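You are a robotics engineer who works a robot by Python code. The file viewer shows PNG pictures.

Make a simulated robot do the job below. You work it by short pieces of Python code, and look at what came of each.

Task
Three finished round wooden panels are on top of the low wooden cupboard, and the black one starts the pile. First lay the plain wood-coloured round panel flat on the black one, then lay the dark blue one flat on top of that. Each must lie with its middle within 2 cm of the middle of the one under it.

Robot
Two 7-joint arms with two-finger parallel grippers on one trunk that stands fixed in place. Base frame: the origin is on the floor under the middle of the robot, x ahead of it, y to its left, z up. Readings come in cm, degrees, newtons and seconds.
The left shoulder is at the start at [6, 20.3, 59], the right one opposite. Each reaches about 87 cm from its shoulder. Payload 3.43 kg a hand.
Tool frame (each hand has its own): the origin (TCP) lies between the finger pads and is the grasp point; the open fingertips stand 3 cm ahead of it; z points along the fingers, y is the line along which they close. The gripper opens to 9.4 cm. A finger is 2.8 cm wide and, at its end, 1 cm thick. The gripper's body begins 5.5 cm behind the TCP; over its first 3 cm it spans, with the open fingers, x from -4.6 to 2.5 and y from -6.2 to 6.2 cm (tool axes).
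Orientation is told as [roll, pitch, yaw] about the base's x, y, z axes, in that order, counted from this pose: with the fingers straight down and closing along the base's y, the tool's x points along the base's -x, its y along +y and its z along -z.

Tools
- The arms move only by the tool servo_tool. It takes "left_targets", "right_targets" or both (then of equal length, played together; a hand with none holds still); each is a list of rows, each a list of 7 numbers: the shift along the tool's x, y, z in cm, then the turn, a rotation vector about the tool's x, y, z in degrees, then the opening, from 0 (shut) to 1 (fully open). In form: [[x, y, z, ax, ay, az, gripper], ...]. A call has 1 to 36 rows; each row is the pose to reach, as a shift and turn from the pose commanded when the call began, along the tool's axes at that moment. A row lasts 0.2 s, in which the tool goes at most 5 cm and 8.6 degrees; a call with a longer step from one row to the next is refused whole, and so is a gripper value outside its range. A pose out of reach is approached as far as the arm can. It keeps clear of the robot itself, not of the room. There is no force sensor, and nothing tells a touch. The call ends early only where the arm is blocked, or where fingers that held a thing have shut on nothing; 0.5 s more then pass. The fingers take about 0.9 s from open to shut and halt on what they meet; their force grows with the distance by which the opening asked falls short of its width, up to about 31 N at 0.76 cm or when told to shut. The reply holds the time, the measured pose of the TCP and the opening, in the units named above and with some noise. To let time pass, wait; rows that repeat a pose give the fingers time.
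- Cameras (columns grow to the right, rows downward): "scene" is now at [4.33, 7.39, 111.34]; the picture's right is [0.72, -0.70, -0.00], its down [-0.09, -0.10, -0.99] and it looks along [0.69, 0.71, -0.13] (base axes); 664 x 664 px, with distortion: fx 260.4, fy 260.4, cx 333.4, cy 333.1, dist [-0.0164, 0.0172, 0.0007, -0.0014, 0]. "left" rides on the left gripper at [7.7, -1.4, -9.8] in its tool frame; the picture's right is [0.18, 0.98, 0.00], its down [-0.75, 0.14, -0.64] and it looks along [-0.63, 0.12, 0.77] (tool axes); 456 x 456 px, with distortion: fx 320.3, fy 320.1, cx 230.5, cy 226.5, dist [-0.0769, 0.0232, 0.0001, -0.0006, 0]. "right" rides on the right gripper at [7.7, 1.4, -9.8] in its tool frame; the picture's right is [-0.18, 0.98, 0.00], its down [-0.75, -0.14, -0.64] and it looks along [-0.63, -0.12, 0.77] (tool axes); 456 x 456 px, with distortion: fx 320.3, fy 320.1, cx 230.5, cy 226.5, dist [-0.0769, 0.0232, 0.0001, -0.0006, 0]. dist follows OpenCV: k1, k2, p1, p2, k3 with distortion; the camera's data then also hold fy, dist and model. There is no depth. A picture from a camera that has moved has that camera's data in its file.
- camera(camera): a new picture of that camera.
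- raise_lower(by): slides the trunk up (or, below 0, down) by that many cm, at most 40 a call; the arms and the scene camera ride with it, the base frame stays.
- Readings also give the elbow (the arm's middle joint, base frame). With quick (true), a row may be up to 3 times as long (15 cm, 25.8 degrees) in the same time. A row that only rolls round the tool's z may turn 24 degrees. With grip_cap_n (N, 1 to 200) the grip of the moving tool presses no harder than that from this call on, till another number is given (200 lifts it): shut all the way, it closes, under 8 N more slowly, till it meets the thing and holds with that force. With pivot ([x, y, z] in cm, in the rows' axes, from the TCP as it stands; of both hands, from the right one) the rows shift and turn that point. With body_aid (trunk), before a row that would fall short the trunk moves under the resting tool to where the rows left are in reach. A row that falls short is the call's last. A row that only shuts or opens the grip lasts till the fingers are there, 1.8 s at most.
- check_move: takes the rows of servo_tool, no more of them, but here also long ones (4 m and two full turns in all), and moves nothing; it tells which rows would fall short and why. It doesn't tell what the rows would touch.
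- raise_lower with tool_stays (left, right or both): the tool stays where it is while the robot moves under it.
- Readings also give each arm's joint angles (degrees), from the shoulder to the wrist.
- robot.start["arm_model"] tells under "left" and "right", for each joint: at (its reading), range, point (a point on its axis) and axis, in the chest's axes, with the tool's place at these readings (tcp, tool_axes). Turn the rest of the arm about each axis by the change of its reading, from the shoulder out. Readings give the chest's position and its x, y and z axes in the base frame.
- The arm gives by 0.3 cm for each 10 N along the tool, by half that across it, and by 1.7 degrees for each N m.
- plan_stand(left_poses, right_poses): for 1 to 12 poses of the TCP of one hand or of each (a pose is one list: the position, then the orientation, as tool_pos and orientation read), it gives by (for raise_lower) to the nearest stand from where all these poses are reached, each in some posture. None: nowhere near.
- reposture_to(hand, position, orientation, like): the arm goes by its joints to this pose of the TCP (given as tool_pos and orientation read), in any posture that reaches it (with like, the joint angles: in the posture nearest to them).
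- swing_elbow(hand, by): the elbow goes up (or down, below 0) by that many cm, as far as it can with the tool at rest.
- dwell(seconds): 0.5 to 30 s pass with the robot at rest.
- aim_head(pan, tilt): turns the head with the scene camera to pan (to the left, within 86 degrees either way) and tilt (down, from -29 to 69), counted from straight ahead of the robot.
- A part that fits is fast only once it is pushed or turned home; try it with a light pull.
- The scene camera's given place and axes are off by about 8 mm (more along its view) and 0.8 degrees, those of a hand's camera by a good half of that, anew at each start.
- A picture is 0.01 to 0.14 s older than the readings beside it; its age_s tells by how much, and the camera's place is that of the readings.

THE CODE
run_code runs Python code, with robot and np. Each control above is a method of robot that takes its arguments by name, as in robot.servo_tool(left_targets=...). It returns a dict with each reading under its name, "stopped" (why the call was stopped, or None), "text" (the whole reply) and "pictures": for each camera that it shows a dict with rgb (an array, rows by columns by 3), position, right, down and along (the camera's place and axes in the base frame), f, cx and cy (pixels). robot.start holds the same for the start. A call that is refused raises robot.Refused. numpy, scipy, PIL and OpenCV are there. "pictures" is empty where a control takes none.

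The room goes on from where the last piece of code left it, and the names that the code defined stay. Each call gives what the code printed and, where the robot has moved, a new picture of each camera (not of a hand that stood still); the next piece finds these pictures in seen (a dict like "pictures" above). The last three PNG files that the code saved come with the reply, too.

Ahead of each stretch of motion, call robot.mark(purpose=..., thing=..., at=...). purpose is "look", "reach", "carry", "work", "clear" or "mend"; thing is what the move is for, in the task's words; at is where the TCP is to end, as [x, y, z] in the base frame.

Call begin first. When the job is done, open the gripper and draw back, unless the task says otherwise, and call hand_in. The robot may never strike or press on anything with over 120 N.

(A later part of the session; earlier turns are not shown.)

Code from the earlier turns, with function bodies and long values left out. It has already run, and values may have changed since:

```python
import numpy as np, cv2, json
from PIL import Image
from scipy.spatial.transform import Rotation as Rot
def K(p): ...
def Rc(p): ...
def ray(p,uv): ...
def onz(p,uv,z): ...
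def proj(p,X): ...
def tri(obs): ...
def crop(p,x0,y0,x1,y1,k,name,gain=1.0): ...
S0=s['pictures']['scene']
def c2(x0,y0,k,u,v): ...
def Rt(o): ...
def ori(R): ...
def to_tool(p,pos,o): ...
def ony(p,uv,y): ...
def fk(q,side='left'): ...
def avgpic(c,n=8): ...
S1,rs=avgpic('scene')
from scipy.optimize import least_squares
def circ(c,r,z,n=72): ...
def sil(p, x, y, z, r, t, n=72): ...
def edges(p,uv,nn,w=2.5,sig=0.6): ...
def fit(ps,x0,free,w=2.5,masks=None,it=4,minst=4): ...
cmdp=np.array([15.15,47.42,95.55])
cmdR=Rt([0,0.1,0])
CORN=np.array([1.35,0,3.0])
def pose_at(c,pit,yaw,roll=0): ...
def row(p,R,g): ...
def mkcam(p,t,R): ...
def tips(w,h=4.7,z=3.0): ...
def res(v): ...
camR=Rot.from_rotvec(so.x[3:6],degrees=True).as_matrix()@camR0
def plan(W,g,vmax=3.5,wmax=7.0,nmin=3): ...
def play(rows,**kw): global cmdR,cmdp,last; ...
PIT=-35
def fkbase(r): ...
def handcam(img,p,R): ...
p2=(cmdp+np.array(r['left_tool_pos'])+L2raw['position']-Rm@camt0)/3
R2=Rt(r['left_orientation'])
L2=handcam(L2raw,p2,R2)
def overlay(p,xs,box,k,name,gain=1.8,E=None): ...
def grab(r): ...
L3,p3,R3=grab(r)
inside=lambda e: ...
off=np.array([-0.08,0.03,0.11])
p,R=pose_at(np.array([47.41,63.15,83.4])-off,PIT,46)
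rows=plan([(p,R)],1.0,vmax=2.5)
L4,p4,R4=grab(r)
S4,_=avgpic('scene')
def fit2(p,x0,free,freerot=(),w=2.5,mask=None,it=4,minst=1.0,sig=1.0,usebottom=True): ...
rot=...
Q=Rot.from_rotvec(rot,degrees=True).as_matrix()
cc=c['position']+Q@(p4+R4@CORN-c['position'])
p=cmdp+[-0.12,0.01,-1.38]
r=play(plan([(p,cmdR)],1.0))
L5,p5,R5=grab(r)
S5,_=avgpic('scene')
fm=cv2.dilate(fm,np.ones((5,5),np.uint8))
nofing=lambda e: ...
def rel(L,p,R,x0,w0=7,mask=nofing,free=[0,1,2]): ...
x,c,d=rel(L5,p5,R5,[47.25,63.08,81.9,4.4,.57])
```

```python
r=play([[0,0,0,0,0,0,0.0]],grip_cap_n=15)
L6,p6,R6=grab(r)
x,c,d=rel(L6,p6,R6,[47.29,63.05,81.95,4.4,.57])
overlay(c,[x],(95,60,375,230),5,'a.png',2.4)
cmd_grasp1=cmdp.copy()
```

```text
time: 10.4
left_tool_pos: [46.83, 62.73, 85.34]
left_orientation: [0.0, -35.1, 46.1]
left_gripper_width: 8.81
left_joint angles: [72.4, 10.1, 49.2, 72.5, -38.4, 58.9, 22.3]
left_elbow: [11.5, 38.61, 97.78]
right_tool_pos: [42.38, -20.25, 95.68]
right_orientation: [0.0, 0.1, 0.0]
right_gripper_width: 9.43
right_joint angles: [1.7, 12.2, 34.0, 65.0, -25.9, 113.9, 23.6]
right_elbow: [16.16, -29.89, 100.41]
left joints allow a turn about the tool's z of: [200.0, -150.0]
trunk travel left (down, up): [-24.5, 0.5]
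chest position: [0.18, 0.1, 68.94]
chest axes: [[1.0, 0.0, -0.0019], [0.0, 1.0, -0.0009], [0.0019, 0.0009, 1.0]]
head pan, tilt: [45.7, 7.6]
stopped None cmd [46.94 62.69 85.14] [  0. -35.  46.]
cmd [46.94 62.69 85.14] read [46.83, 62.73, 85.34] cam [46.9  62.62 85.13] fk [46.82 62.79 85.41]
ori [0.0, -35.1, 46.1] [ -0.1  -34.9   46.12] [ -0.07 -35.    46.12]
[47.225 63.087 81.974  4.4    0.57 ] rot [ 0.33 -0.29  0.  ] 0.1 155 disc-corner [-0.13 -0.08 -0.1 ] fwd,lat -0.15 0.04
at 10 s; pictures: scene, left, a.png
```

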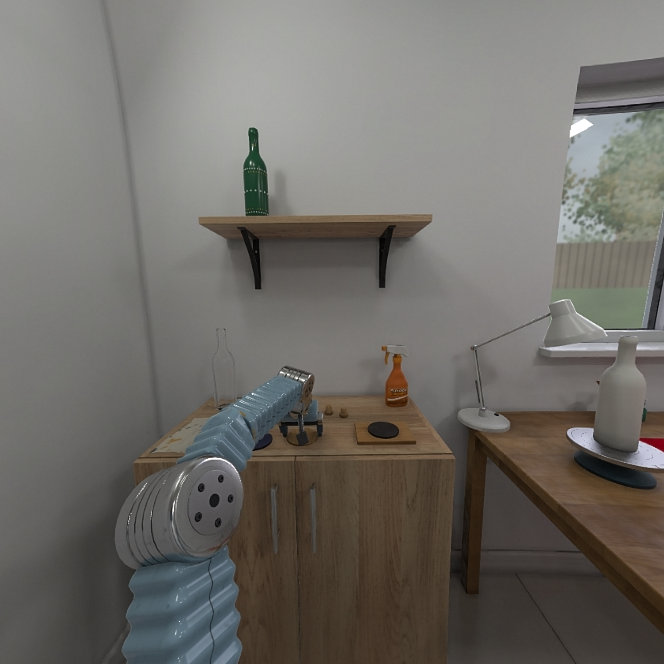

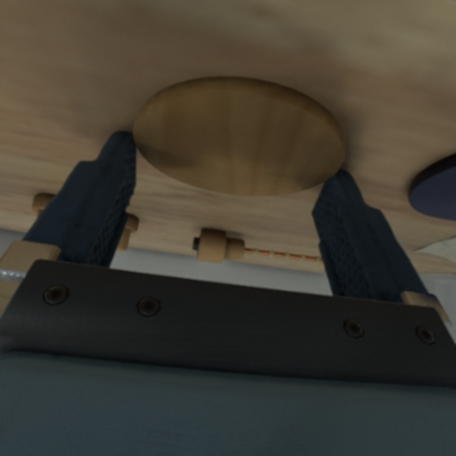

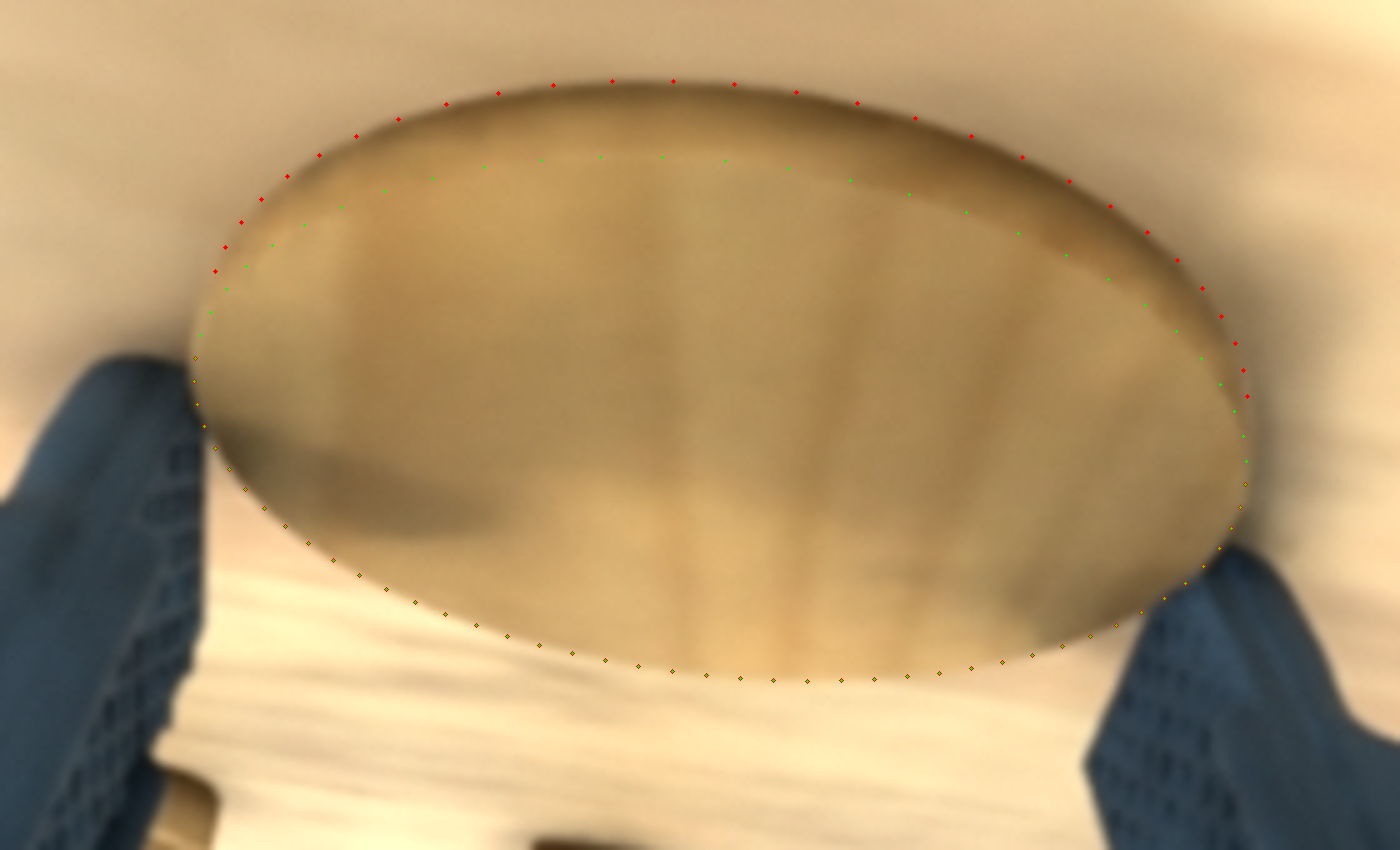

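```python
RAD=4.41;TH=.58
xb,m,n,_=fit([L2],[36.6,70.4,81.9,RAD,TH],[0,1],w=9,minst=2,masks=[inside]);xb,m,n,_=fit([L2],xb,[0,1,2],w=2.5,minst=2,masks=[inside]);print('blue in L2',np.round(xb,2),m,n)
def scam(p,v): return mkcam(p,np.array(p['position'])+v[:3],Rot.from_rotvec(v[3:6],degrees=True).as_matrix()@Rc(p))
Eb=fit([S0,S1],[36.07,71.01,81.83,4.42,.57],[0,1,2],w=1.8)[3]
Ek=fit([S0,S1],[63.97,48.13,83.39,4.43,.58],[0,1,2],w=1.8)[3]
Ep=fit([S0,S1],[51.25,67.5,81.75,4.41,.58],[0,1],w=1.0,it=1)[3]
pts3=np.r_[p4+tips(1.35,5.15)[[0,2]]@R4.T,p5+tips(1.35,5.15)[[0,2]]@R5.T,p3+tips(1.35,5.15)[[0,2]]@R3.T,p2+tips(1.35,5.15)[[0,2]]@R2.T]
uv2=np.array([c2(270,390,14,715,589),c2(270,390,14,199,603),c2(270,390,14,712,657),c2(270,390,14,197,668),c2(215,385,7,763,258),c2(215,385,7,520,262),c2(255,330,9,582,757),c2(255,330,9,238,766)])
def res(v):
    cs=[scam(S0,v),scam(S1,v)];out=[v[:3]/0.6,v[3:6]/0.5,((proj(cs[1],pts3)-uv2)/0.4).ravel()]
    for x,E,wt in (([v[6],v[7],81.95,RAD,TH],Eb,1.),([v[8],v[9],v[10],RAD,TH],Ek,1.)):
        for c,(e,nn,ok) in zip(cs,E): out.append(np.einsum('ij,ij->i',sil(c,*x)[0]-e,nn)[ok]*wt)
    out.append((v[6:8]-xb[:2])/0.2)
    out.append((proj(cs[1],[51.82,66.72,82.24])[0]-c2(215,385,10,918,418))/0.4)
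    return np.concatenate(out)
so=least_squares(res,np.r_[np.zeros(6),xb[:2],64.3,47.4,83.5]);sv=so.x;print(np.round(sv,2));print(np.round(so.fun[6:22]*.4,2))
c=scam(S1,sv)
b=onz(c,[c2(335,385,10,810,590),c2(335,385,10,224,598)],81.95);print(b)
for q,uv in zip(b,[c2(335,385,10,812,558),c2(335,385,10,222,566)]):
    d=ray(c,uv)[0];t=np.linalg.norm(q[:2]-c['position'][:2])/np.linalg.norm(d[:2]);print('board top',c['position']+t*d)
```

```text
blue in L2 [37.07 70.98 81.7   4.41  0.58] 0.0974485302318243 30
[ 0.59  0.24 -0.13  0.34  0.58 -0.77 36.98 70.69 64.63 47.68 82.97]
[-0.13  0.3   0.34  0.16 -0.23 -0.12  0.25 -0.15 -0.54  0.19  0.32  0.37
 -0.43  0.34  0.55  0.14]
[[66.31842017 38.27656054 81.95      ]
 [55.16684988 49.45183174 81.95      ]]
board top [66.32807826 38.2572065  82.87675824]
board top [55.1314032  49.49437572 82.87142897]
at 10 s; pictures: none, as the robot has not moved
```

```python
W=[pose_at([47.4,63.1,87.3],PIT,46),pose_at([57,53.5,88.3],PIT,33),pose_at([64.5,47.6,86.6],PIT,26)]
rows=plan(W,0.0,vmax=3.2);ck=robot.check_move(left_targets=rows)['text'];print(len(rows),ck)
if ck.startswith('every'):
    robot.mark(purpose="carry",thing="plain wood-coloured round panel",at=[float(v) for v in pose_at([64.6,47.7,83.7],PIT,26)[0]])
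    r=play(rows)
    L7,p7,R7=grab(r);S7,_=avgpic('scene')
    crop(L7,60,0,400,240,4,'a.png',2.2)
    crop(S7,335,385,435,460,12,'b.png',1.4)
```

```text
13 every row is in reach
time: 13.4
left_tool_pos: [63.69, 47.3, 90.23]
left_orientation: [-0.1, -35.3, 26.2]
left_gripper_width: 8.81
left_joint angles: [30.0, 32.0, 49.4, 42.5, -60.0, 79.5, 19.9]
left_elbow: [24.99, 36.76, 92.63]
right_tool_pos: [42.38, -20.28, 95.68]
right_orientation: [0.0, 0.1, 0.0]
right_gripper_width: 9.43
right_joint angles: [1.6, 12.2, 34.0, 64.8, -26.0, 114.0, 23.6]
right_elbow: [16.11, -29.95, 100.45]
left joints allow a turn about the tool's z of: [190.0, -150.0]
trunk travel left (down, up): [-24.5, 0.5]
chest position: [0.24, -0.01, 68.82]
chest axes: [[1.0, -0.0001, -0.0025], [0.0, 1.0, -0.0006], [0.0025, 0.0006, 1.0]]
head pan, tilt: [45.7, 7.6]
stopped None cmd [63.95 47.33 89.83] [ -0. -35.  26.]
cmd [63.95 47.33 89.83] read [63.69, 47.3, 90.23] cam [63.76 47.18 90.05] fk [63.69 47.23 90.28]
ori [-0.1, -35.3, 26.2] [ -0.26 -35.43  26.14] [ -0.15 -35.46  26.05]
at 13 s; pictures: scene, left, a.png, b.png
```

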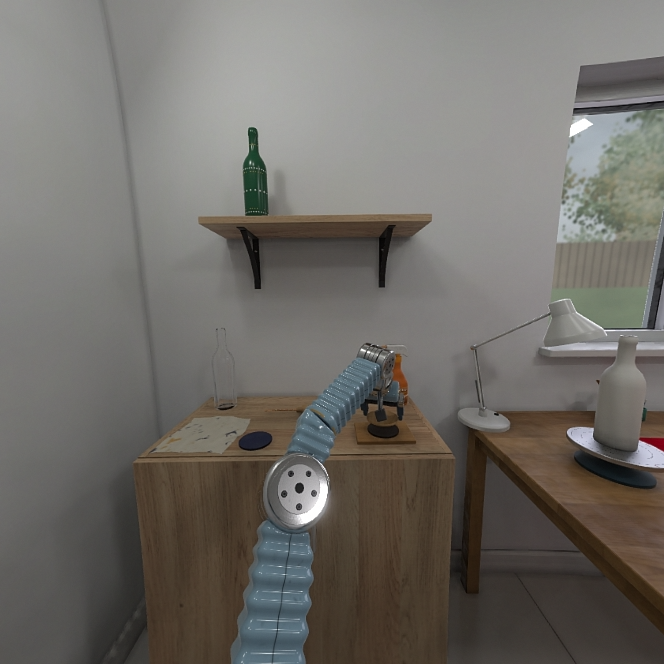

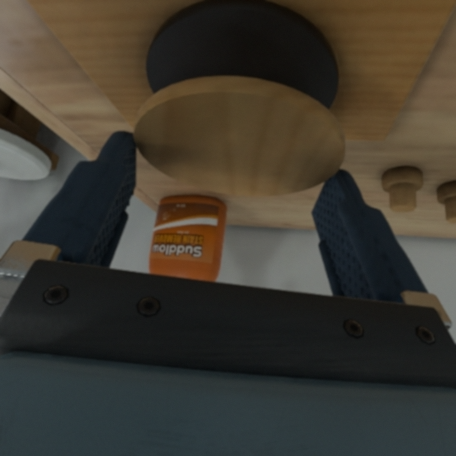

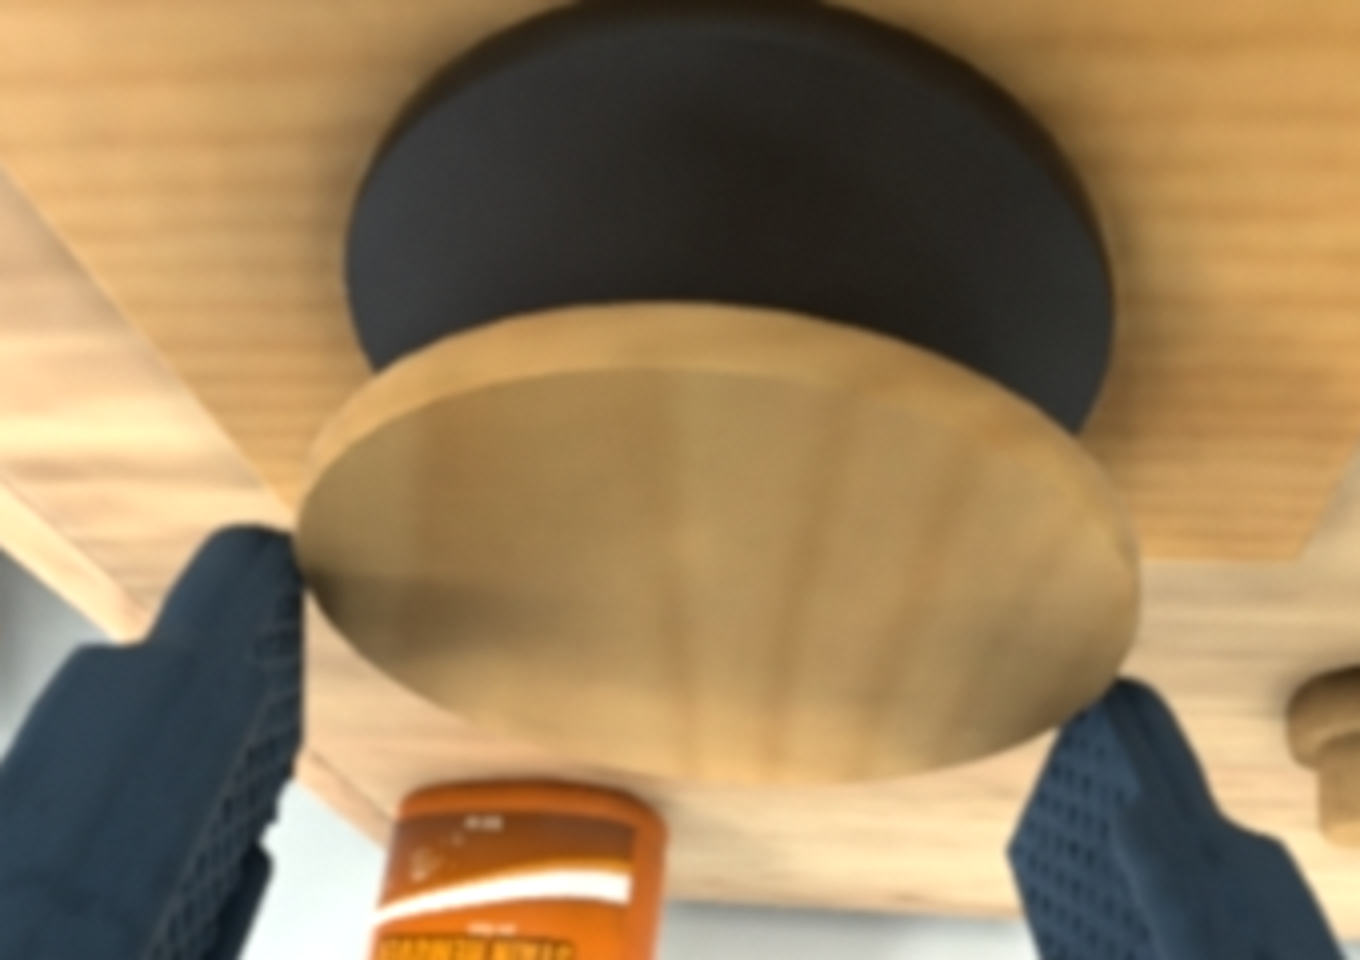

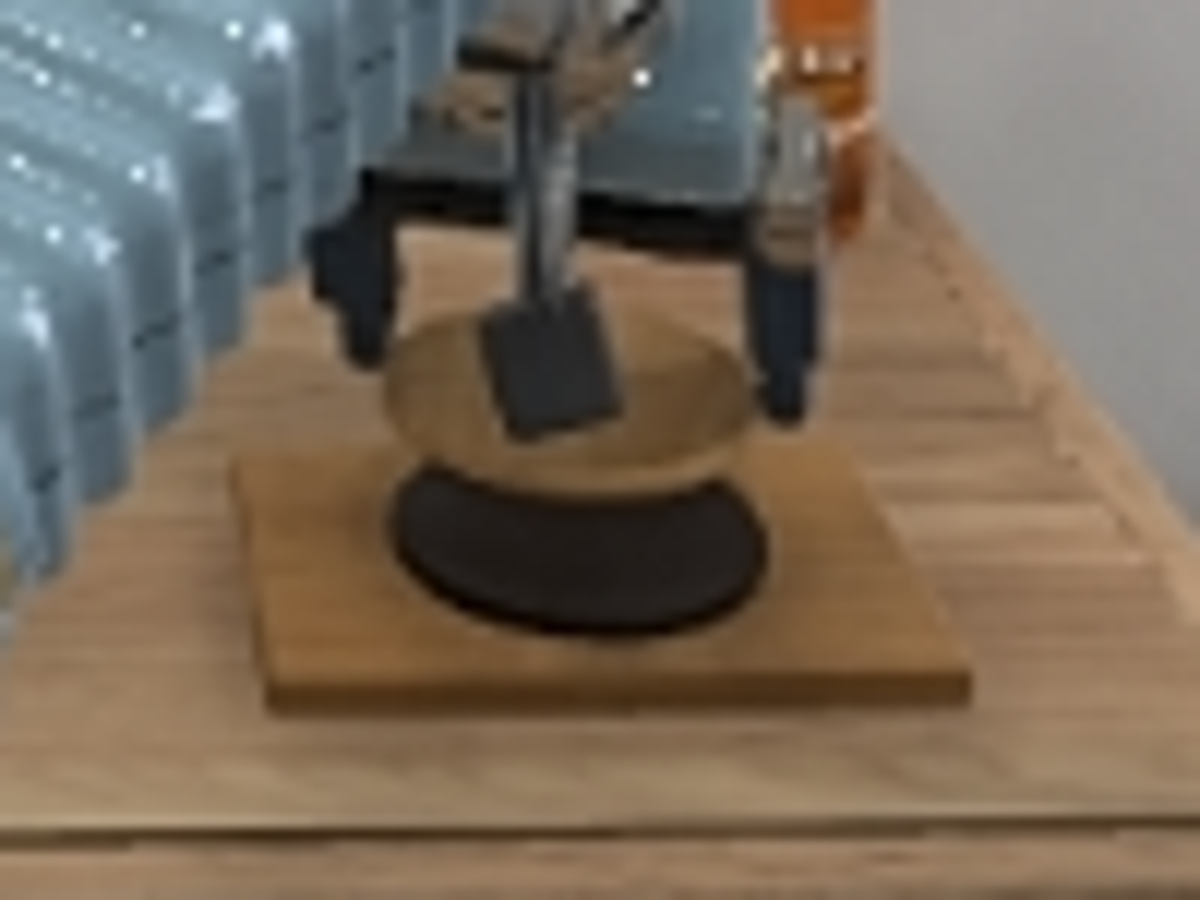

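```python
# small constant tilt of the hand camera seen in the fits on the table
dR=Rot.from_rotvec(R6.T@np.array([0.28,-0.25,0]),degrees=True).as_matrix()
def cor(L,R): return mkcam(L,L['position'],R@dR@camR)
def notheld(L,xh,grow=9):
    m=np.zeros((456,456),np.uint8);cv2.fillConvexPoly(m,cv2.convexHull(np.round(sil(L,*xh)[0]).astype(np.int32)),1)
    m=cv2.dilate(m,np.ones((grow,grow),np.uint8))
    return lambda e:(m[np.clip(e[:,1].astype(int),0,455),np.clip(e[:,0].astype(int),0,455)]==0)&inside(e)&nofing(e)
C7=cor(L7,R7);cc=p7+R7@CORN
xh,m,n,_=fit([C7],[cc[0]-.1,cc[1]-.05,cc[2],4.4,.57],[0,1,2],w=5,minst=1.5,masks=[nofing]);print('held',np.round(xh,2),m,n)
print(fit2(C7,xh,[0,1,2],(0,1),w=3,mask=nofing)[:4])
mk=notheld(C7,xh)
xk,m,n,_=fit([C7],[64.5,47.6,83.1,4.4,.57],[0,1,2],w=12,minst=4,masks=[mk])
xk,m,n,_=fit([C7],xk,[0,1,2],w=2.5,minst=3,masks=[mk]);print('black',np.round(xk,2),m,n)
print('move',xk[:3]+[0,0,.57]-xh[:3])
overlay(C7,[xh,xk],(100,0,380,210),5,'a.png',2.2)
```

```text
held [64.21 47.51 86.82  4.4   0.57] 0.20457551908386062 56
(array([64.20971088, 47.55184169, 86.74378609,  4.4       ,  0.57      ]), array([0.07496361, 0.34151276, 0.        ]), np.float64(0.21086439564008624), 150)
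black [64.55 47.46 83.19  4.4   0.57] 0.17126120047298724 28
move [ 0.34239809 -0.05213251 -3.06455805]
at 13 s; pictures: a.png
```

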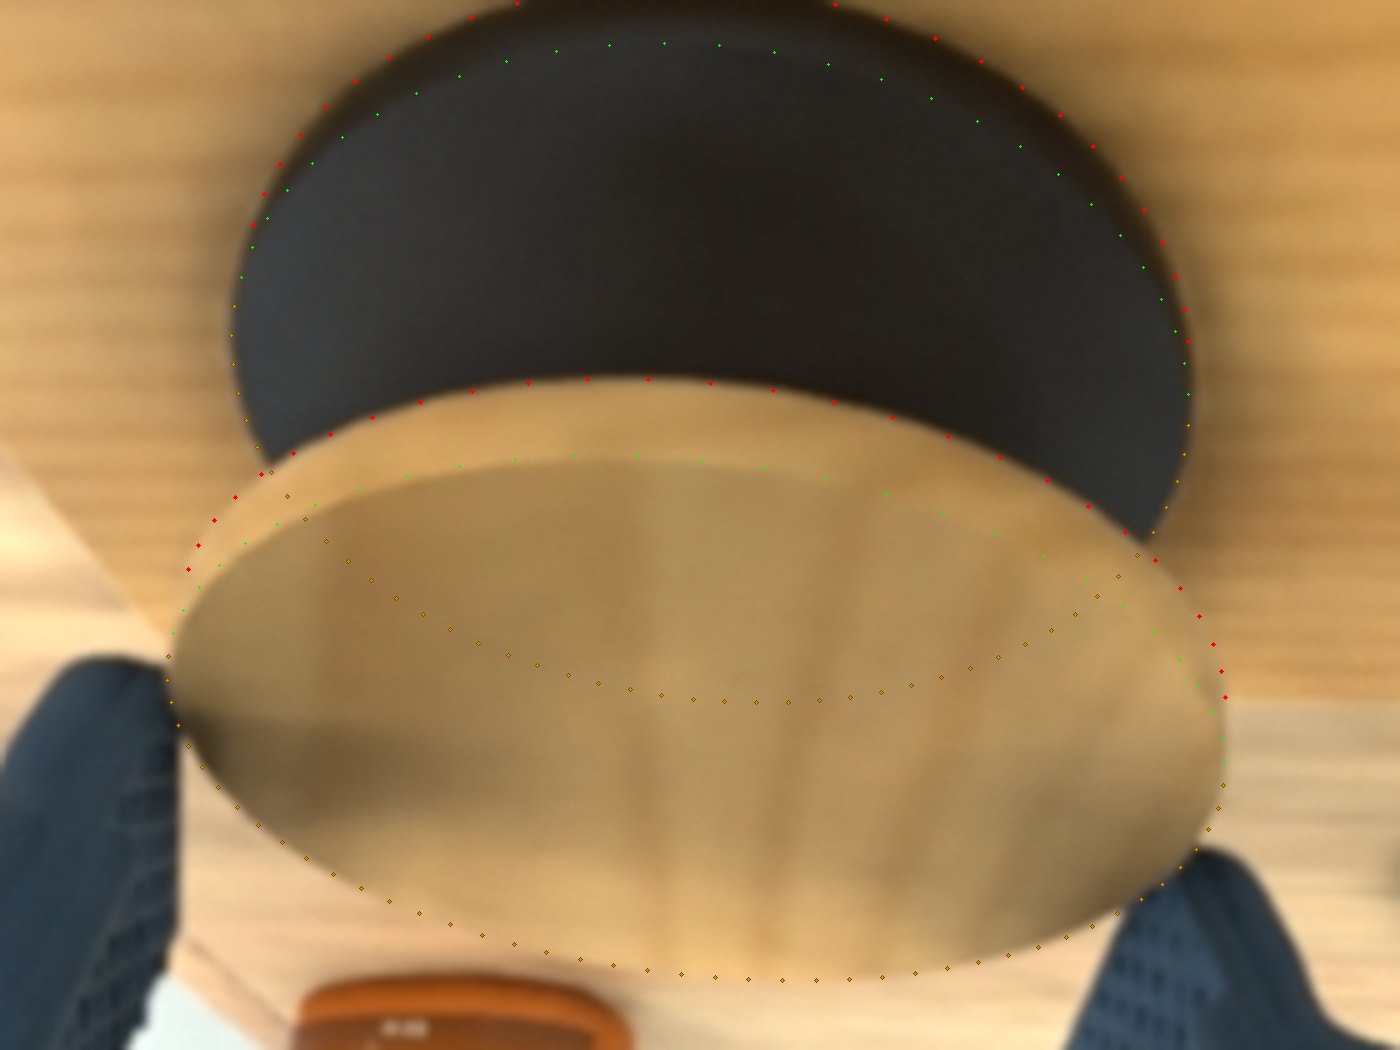

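```python
p=cmdp+[0.33,-0.06,-3.0]
robot.mark(purpose="carry",thing="plain wood-coloured round panel",at=[float(v) for v in p])
r=play(plan([(p,cmdR)],0.0,nmin=5))
L8,p8,R8=grab(r);S8,_=avgpic('scene')
C8=cor(L8,R8);cc=p8+R8@CORN
xh,m,n,_=fit([C8],[cc[0]-.1,cc[1]-.05,cc[2],4.4,.57],[0,1,2],w=5,minst=1.5,masks=[nofing]);print('held',np.round(xh,2),m,n)
overlay(C8,[xh,xh-[0,0,.57,0,0]],(100,30,380,210),5,'a.png',2.2)
crop(S8,335,385,435,460,12,'b.png',1.4)
```

```text
time: 14.8
left_tool_pos: [64.06, 47.19, 87.09]
left_orientation: [-0.1, -35.0, 26.2]
left_gripper_width: 8.81
left_joint angles: [35.4, 31.5, 52.3, 51.0, -60.7, 75.0, 24.2]
left_elbow: [23.73, 38.47, 92.32]
right_tool_pos: [42.37, -20.28, 95.68]
right_orientation: [0.0, 0.1, 0.0]
right_gripper_width: 9.43
right_joint angles: [1.6, 12.1, 34.0, 65.0, -25.9, 113.9, 23.6]
right_elbow: [16.11, -29.95, 100.45]
left joints allow a turn about the tool's z of: [200.0, -150.0]
trunk travel left (down, up): [-24.5, 0.5]
chest position: [0.23, -0.01, 68.87]
chest axes: [[1.0, 0.0, -0.0023], [0.0, 1.0, -0.0006], [0.0023, 0.0006, 1.0]]
head pan, tilt: [45.7, 7.6]
stopped None cmd [64.28 47.27 86.83] [ -0. -35.  26.]
cmd [64.28 47.27 86.83] read [64.06, 47.19, 87.09] cam [64.06 47.16 87.19] fk [64.05 47.12 87.2 ]
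ori [-0.1, -35.0, 26.2] [ 2.000e-02 -3.503e+01  2.604e+01] [ -0.18 -35.1   26.19]
held [64.55 47.45 83.81  4.4   0.57] 0.10130180027282831 63
at 15 s; pictures: scene, left, a.png, b.png
```

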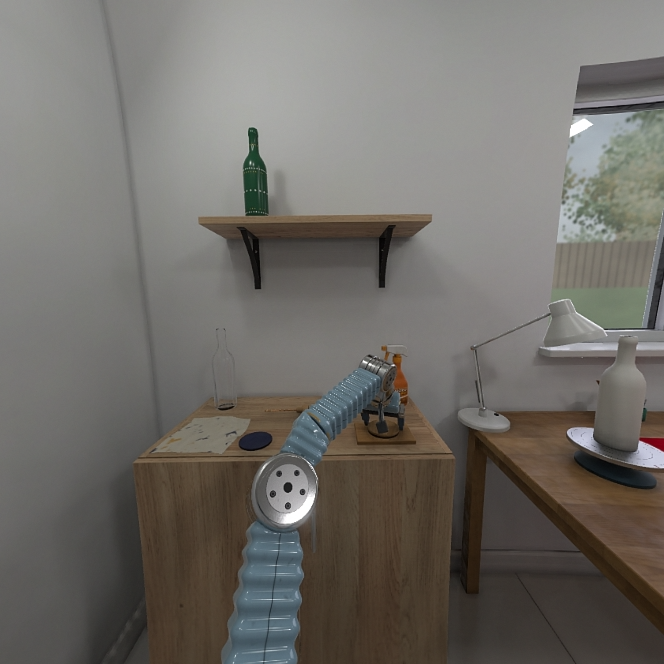

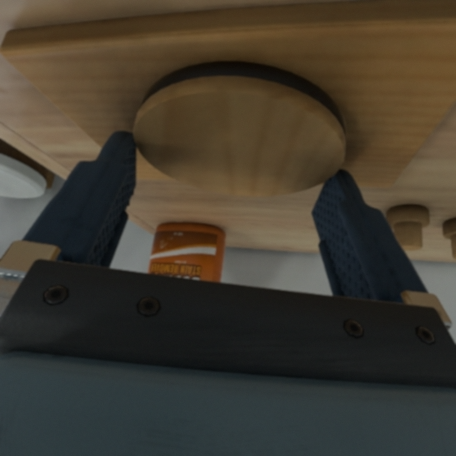

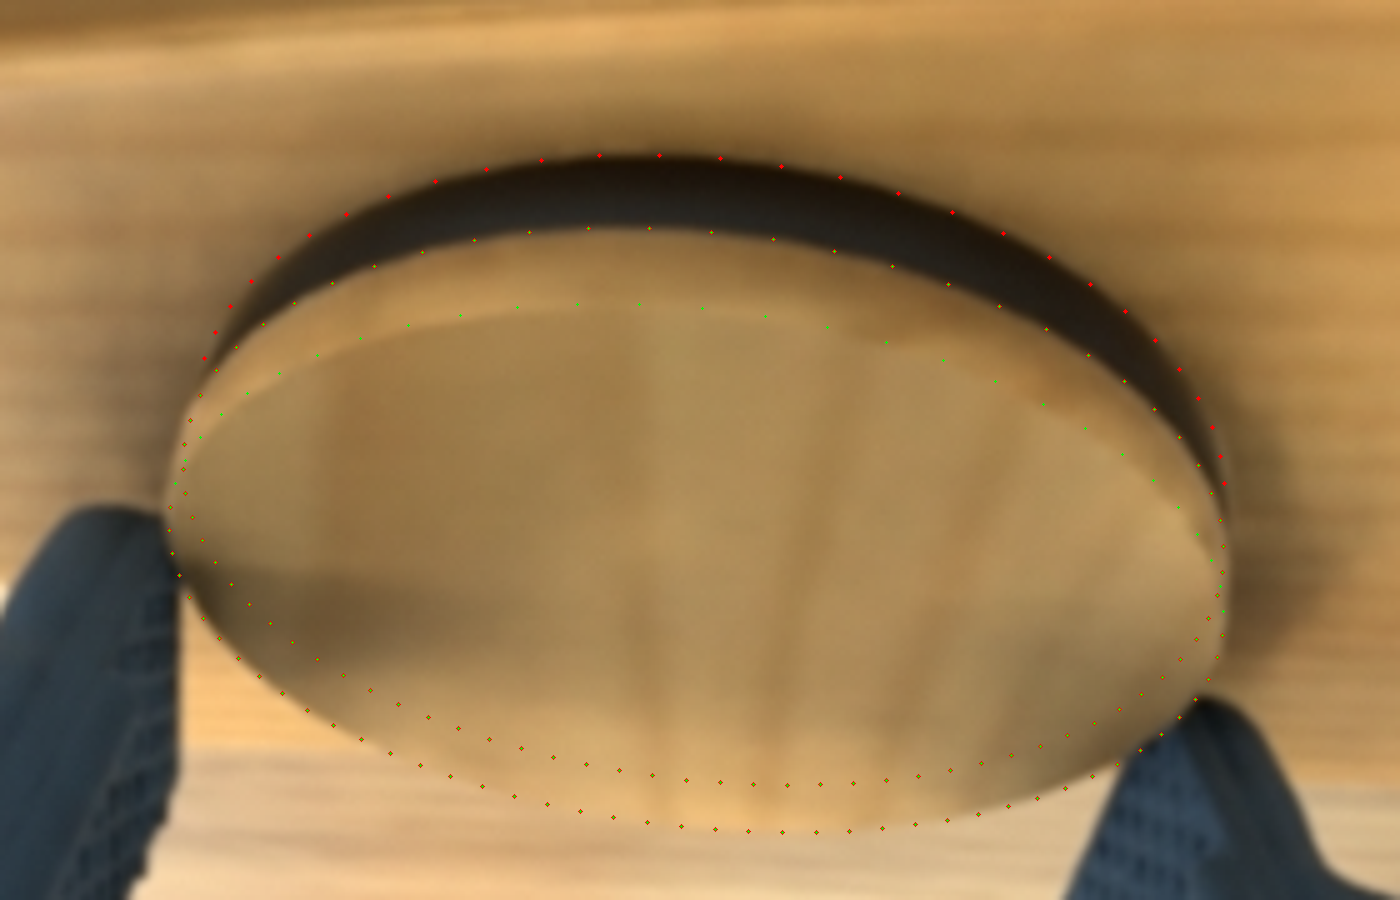

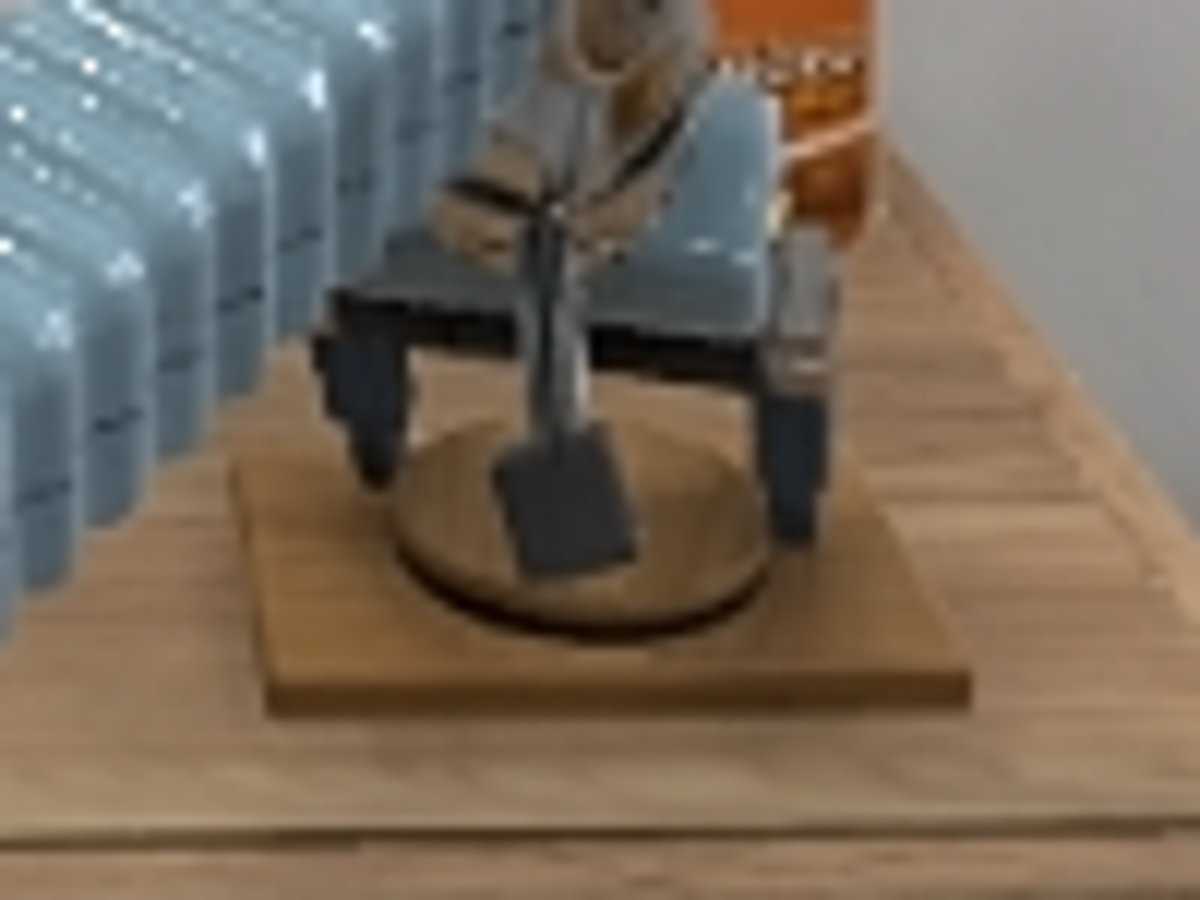

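```python
cmd_place1=cmdp.copy()
c=scam(S8,sv)
xb,m,n,_=fit([c],[36.98,70.69,81.95,RAD,TH],[0,1],w=2);print(xb,m,n)
k=30;g=(np.arange(900)-450)/k
X,Y=np.meshgrid(xb[0]+g,xb[1]-g)
uv=proj(c,np.c_[X.ravel(),Y.ravel(),np.full(X.size,82.)]).reshape(900,900,2).astype(np.float32)
im=cv2.remap(np.clip(S8['rgb']*1.4,0,255).astype(np.uint8),uv[...,0],uv[...,1],cv2.INTER_CUBIC)
for yaw,col in ((58,(255,0,0)),(70,(0,255,0))):
    a=np.radians(yaw);f=np.array([np.cos(a),np.sin(a)]);l=np.array([-f[1],f[0]])
    for sg in (1,-1):
        P=np.array([sg*l*4.7-f*.3,sg*l*5.7-f*.3,sg*l*5.7+f*.6,sg*l*4.7+f*.6])
        cv2.polylines(im,[np.round(450+P*[k,-k]).astype(np.int32)],True,col,2)
Image.fromarray(im).save('a.png')
```

```text
[36.99830956 70.72621659 81.95        4.41        0.58      ] 0.09877140768260351 72
at 15 s; pictures: a.png
```

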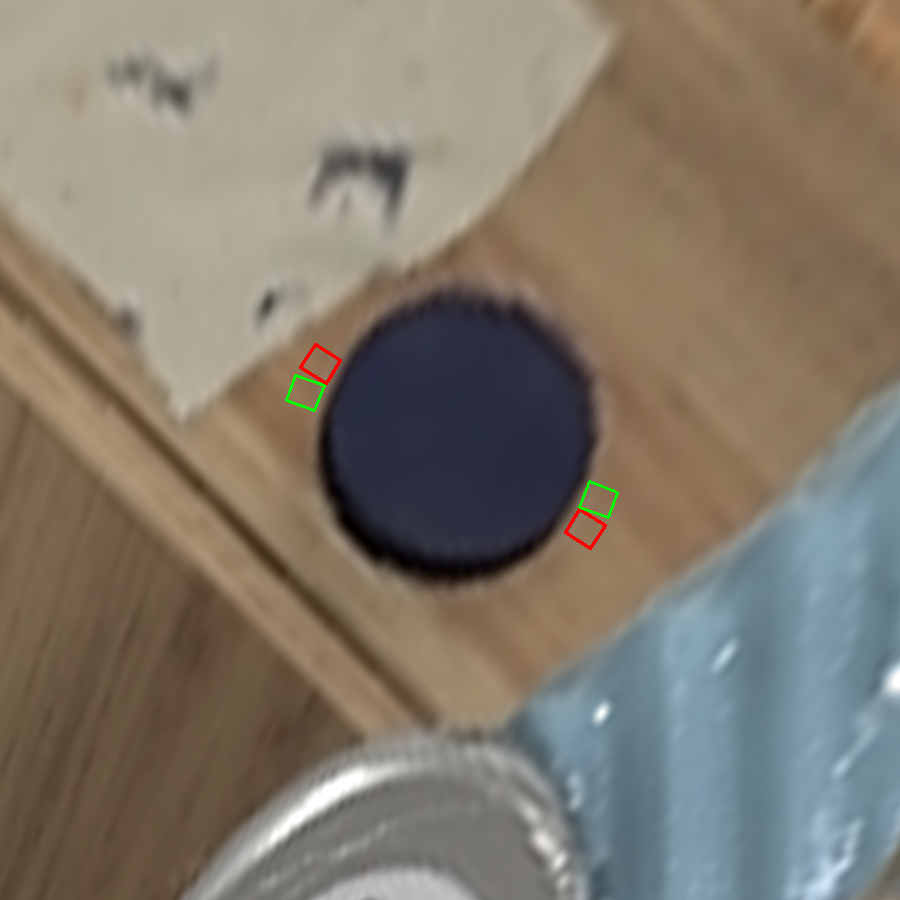

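```python
p=cmdp+[0,0,2.5]
robot.mark(purpose="clear",thing="plain wood-coloured round panel",at=[float(v) for v in p])
r=play([[0,0,0,0,0,0,1.0]]+plan([(p,cmdR)],1.0))
if r['stopped'] is None and r['left_gripper_width']>9.3:
    W=[pose_at([54,55,89],PIT,38),pose_at([37.3,70.3,87.5],PIT,63),pose_at([37.05,70.75,83.35],PIT,63)]
    rows=plan(W,1.0,vmax=4.2);ck=robot.check_move(left_targets=rows)['text'];print(len(rows),ck)
    if ck.startswith('every'):
        robot.mark(purpose="reach",thing="dark blue round panel",at=[float(v) for v in pose_at([37.0,70.75,82.05],PIT,63)[0]])
        r=play(rows)
        L9,p9,R9=grab(r);S9,_=avgpic('scene')
        crop(S9,215,385,425,470,7,'b.png',1.4)
```

```text
time: 16.0
left_tool_pos: [64.2, 47.24, 89.46]
left_orientation: [-0.2, -34.9, 26.2]
left_gripper_width: 9.41
left_joint angles: [30.3, 33.1, 51.1, 42.3, -61.7, 80.0, 20.5]
left_elbow: [25.55, 37.14, 91.97]
right_tool_pos: [42.38, -20.27, 95.68]
right_orientation: [0.0, 0.1, 0.0]
right_gripper_width: 9.43
right_joint angles: [1.6, 12.1, 34.0, 65.0, -25.9, 113.9, 23.6]
right_elbow: [16.11, -29.95, 100.45]
left joints allow a turn about the tool's z of: [190.0, -150.0]
trunk travel left (down, up): [-24.5, 0.5]
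chest position: [0.24, -0.01, 68.86]
chest axes: [[1.0, 0.0, -0.0024], [0.0, 1.0, -0.0006], [0.0024, 0.0006, 1.0]]
head pan, tilt: [45.7, 7.6]
stopped None cmd [64.28 47.27 89.33] [ -0. -35.  26.]
14 every row is in reach
time: 19.5
left_tool_pos: [36.8, 70.28, 86.8]
left_orientation: [0.0, -35.0, 63.2]
left_gripper_width: 9.41
left_joint angles: [81.3, 5.2, 41.1, 70.0, -31.3, 59.4, 22.7]
left_elbow: [9.44, 37.11, 99.34]
right_tool_pos: [42.38, -20.23, 95.68]
right_orientation: [0.0, 0.1, 0.0]
right_gripper_width: 9.43
right_joint angles: [1.6, 12.3, 34.0, 64.8, -26.0, 114.0, 23.6]
right_elbow: [16.47, -29.97, 100.25]
left joints allow a turn about the tool's z of: [200.0, -150.0]
trunk travel left (down, up): [-24.5, 0.5]
chest position: [0.19, 0.02, 68.83]
chest axes: [[1.0, 0.0001, -0.0017], [-0.0001, 1.0, -0.001], [0.0017, 0.001, 1.0]]
head pan, tilt: [45.7, 7.6]
stopped None cmd [36.77 70.2  86.58] [  0. -35.  63.]
cmd [36.77 70.2  86.58] read [36.8, 70.28, 86.8] cam [36.83 70.22 86.81] fk [36.69 70.18 86.93]
ori [0.0, -35.0, 63.2] [-3.000e-02 -3.503e+01  6.307e+01] [ -0.07 -35.15  63.19]
at 19 s; pictures: scene, left, b.png
```

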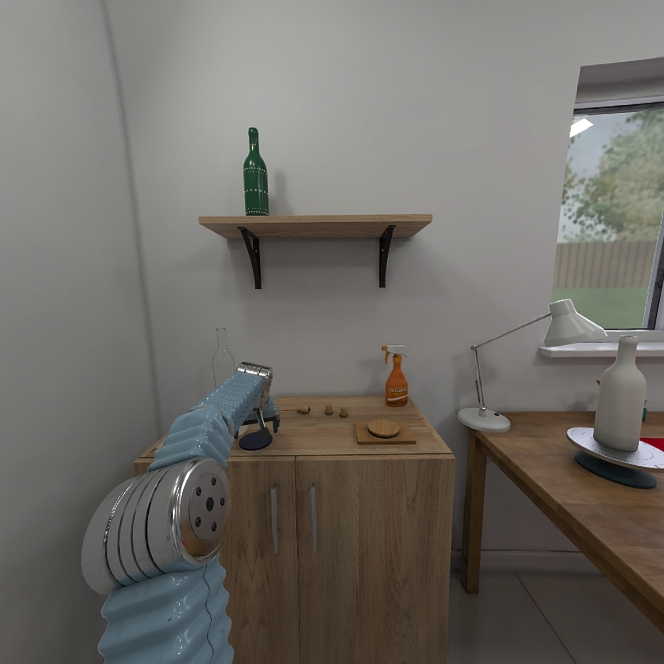

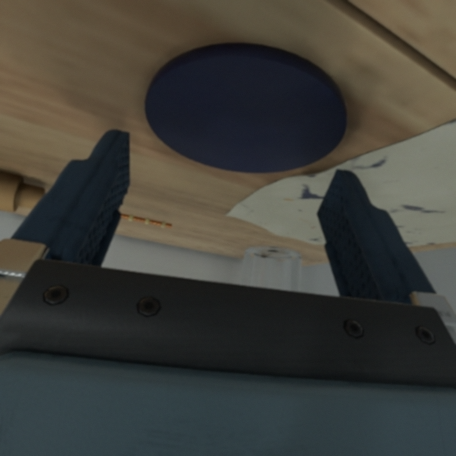

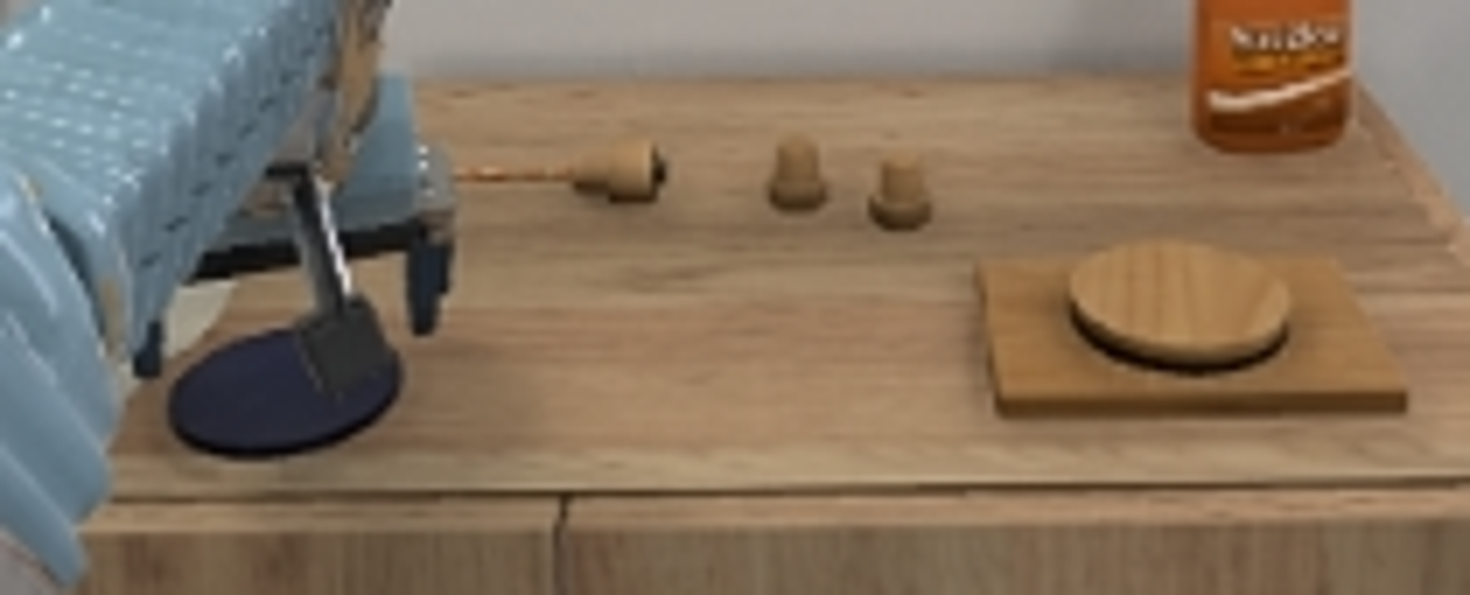

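```python
C9=cor(L9,R9);cc=p9+R9@CORN
x,m,n,_=fit([C9],[37,70.75,81.95,4.4,.57],[0,1,2],w=6,minst=2,masks=[nofing]);print(np.round(x,2),m,n,'corner',cc)
x,m,n,_=fit([C9],x,[0,1,2,4],w=3,minst=2,masks=[nofing]);print(np.round(x,2),m,n)
x,c,d=rel(L9,p9,R9,[37,70.75,81.95,4.4,.57],free=[0,1,2,4])
overlay(c,[x],(105,30,365,200),5,'a.png',2.4)
```

```text
[36.93 70.91 81.97  4.4   0.57] 0.09888339627269598 72 corner [37.07745159 70.78256022 83.49715157]
[36.93 70.9  81.97  4.4   0.57] 0.09856892523147165 72
[36.904 70.889 81.986  4.4    0.554] rot [ 0.34 -0.06  0.  ] 0.09 170 disc-corner [-0.18  0.06 -1.59] fwd,lat -0.02 0.19
at 19 s; pictures: a.png
```

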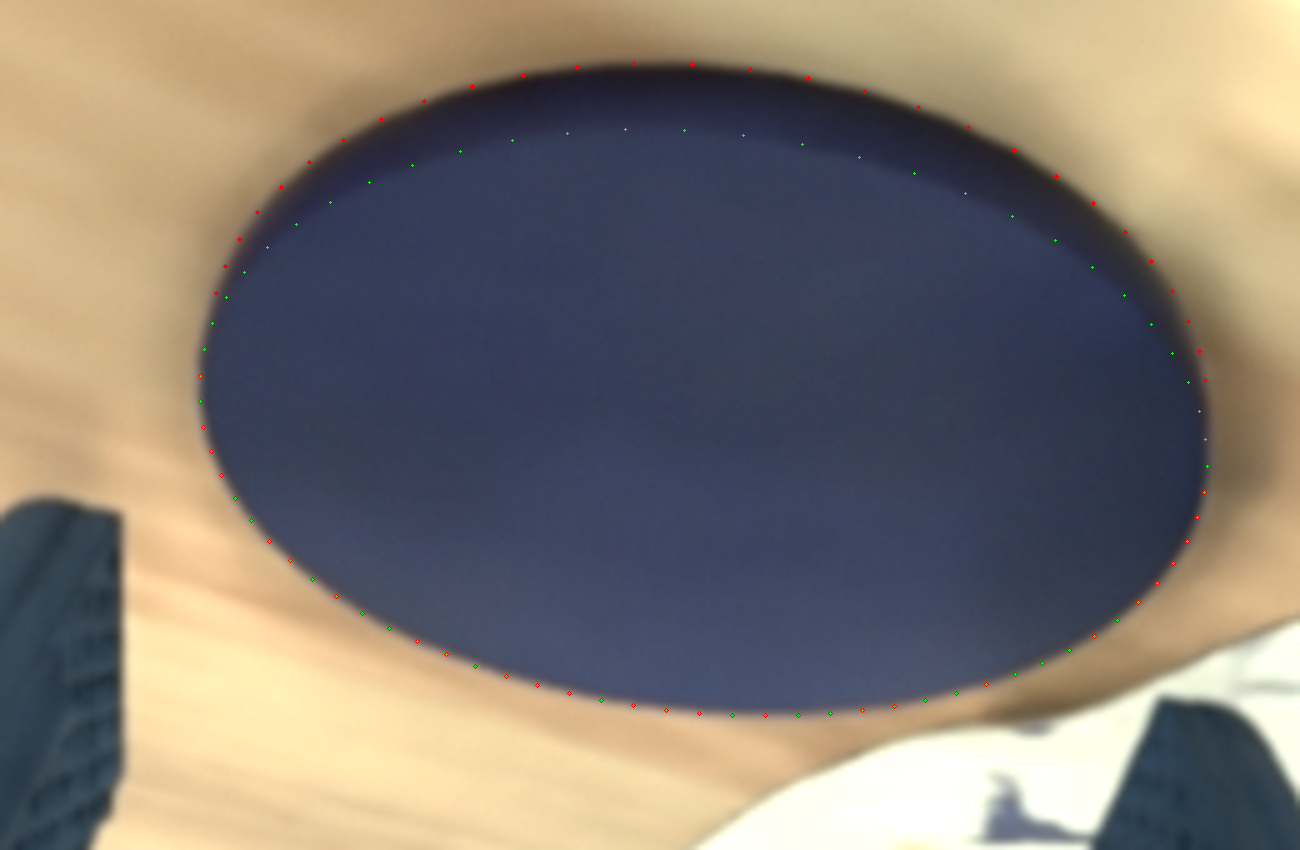

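```python
p=cmdp+0.13*cmdR[:,1]+[-0.01,-0.02,-1.48]
robot.mark(purpose="reach",thing="dark blue round panel",at=[float(v) for v in p])
r=play(plan([(p,cmdR)],1.0))
L10,p10,R10=grab(r)
x,c,d=rel(L10,p10,R10,[36.92,70.9,81.95,4.4,.57])
overlay(c,[x],(95,60,375,230),5,'a.png',2.4)
if r['stopped'] is None and np.linalg.norm(d[:2])<0.3 and -0.2<d[2]<0.1 and fit([c],x,[0,1],w=2.5,masks=[nofing])[1]<0.3:
    r=play([[0,0,0,0,0,0,0.0]],grip_cap_n=15)
    L11,p11,R11=grab(r)
    x,c,d=rel(L11,p11,R11,[36.92,70.9,81.95,4.4,.57])
    overlay(c,[x],(95,60,375,230),5,'b.png',2.4)
```

```text
time: 20.3
left_tool_pos: [36.57, 70.25, 85.26]
left_orientation: [0.0, -35.0, 63.2]
left_gripper_width: 9.41
left_joint angles: [82.0, 4.5, 40.2, 73.3, -30.6, 56.4, 23.0]
left_elbow: [9.1, 36.92, 99.32]
right_tool_pos: [42.38, -20.24, 95.68]
right_orientation: [0.0, 0.1, 0.0]
right_gripper_width: 9.43
right_joint angles: [1.6, 12.3, 34.0, 64.8, -26.0, 114.0, 23.6]
right_elbow: [16.47, -29.97, 100.25]
left joints allow a turn about the tool's z of: [200.0, -150.0]
trunk travel left (down, up): [-24.5, 0.5]
chest position: [0.19, 0.02, 68.83]
chest axes: [[1.0, 0.0, -0.0017], [0.0, 1.0, -0.001], [0.0017, 0.001, 1.0]]
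head pan, tilt: [45.7, 7.6]
stopped None cmd [36.65 70.24 85.1 ] [  0. -35.  63.]
cmd [36.65 70.24 85.1 ] read [36.57, 70.25, 85.26] cam [36.64 70.13 85.21] fk [36.51 70.18 85.44]
ori [0.0, -35.0, 63.2] [  0.11 -34.96  63.  ] [-1.000e-02 -3.512e+01  6.320e+01]
[36.861 70.891 81.896  4.4    0.57 ] rot [0.31 0.03 0.  ] 0.1 162 disc-corner [-0.03  0.1  -0.13] fwd,lat 0.07 0.07
time: 21.1
left_tool_pos: [36.56, 70.28, 85.29]
left_orientation: [0.1, -34.9, 63.1]
left_gripper_width: 8.87
left_joint angles: [81.9, 4.7, 40.3, 73.1, -30.8, 56.7, 23.0]
left_elbow: [8.91, 37.14, 99.36]
right_tool_pos: [42.38, -20.24, 95.68]
right_orientation: [0.0, 0.1, 0.0]
right_gripper_width: 9.43
right_joint angles: [1.6, 12.3, 34.0, 64.8, -26.0, 114.0, 23.6]
right_elbow: [16.47, -29.97, 100.25]
left joints allow a turn about the tool's z of: [200.0, -150.0]
trunk travel left (down, up): [-24.5, 0.5]
chest position: [0.19, 0.02, 68.83]
chest axes: [[1.0, 0.0, -0.0017], [0.0, 1.0, -0.001], [0.0017, 0.001, 1.0]]
head pan, tilt: [45.7, 7.6]
stopped None cmd [36.65 70.24 85.1 ] [  0. -35.  63.]
cmd [36.65 70.24 85.1 ] read [36.56, 70.28, 85.29] cam [36.63 70.16 85.24] fk [36.55 70.18 85.4 ]
ori [0.1, -34.9, 63.1] [  0.18 -34.86  62.99] [  0.1  -34.94  63.07]
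[36.899 70.891 81.873  4.4    0.57 ] rot [0.29 0.01 0.  ] 0.1 157 disc-corner [ 0.02  0.09 -0.16] fwd,lat 0.08 0.02
at 21 s; pictures: scene, left, a.png, b.png
```

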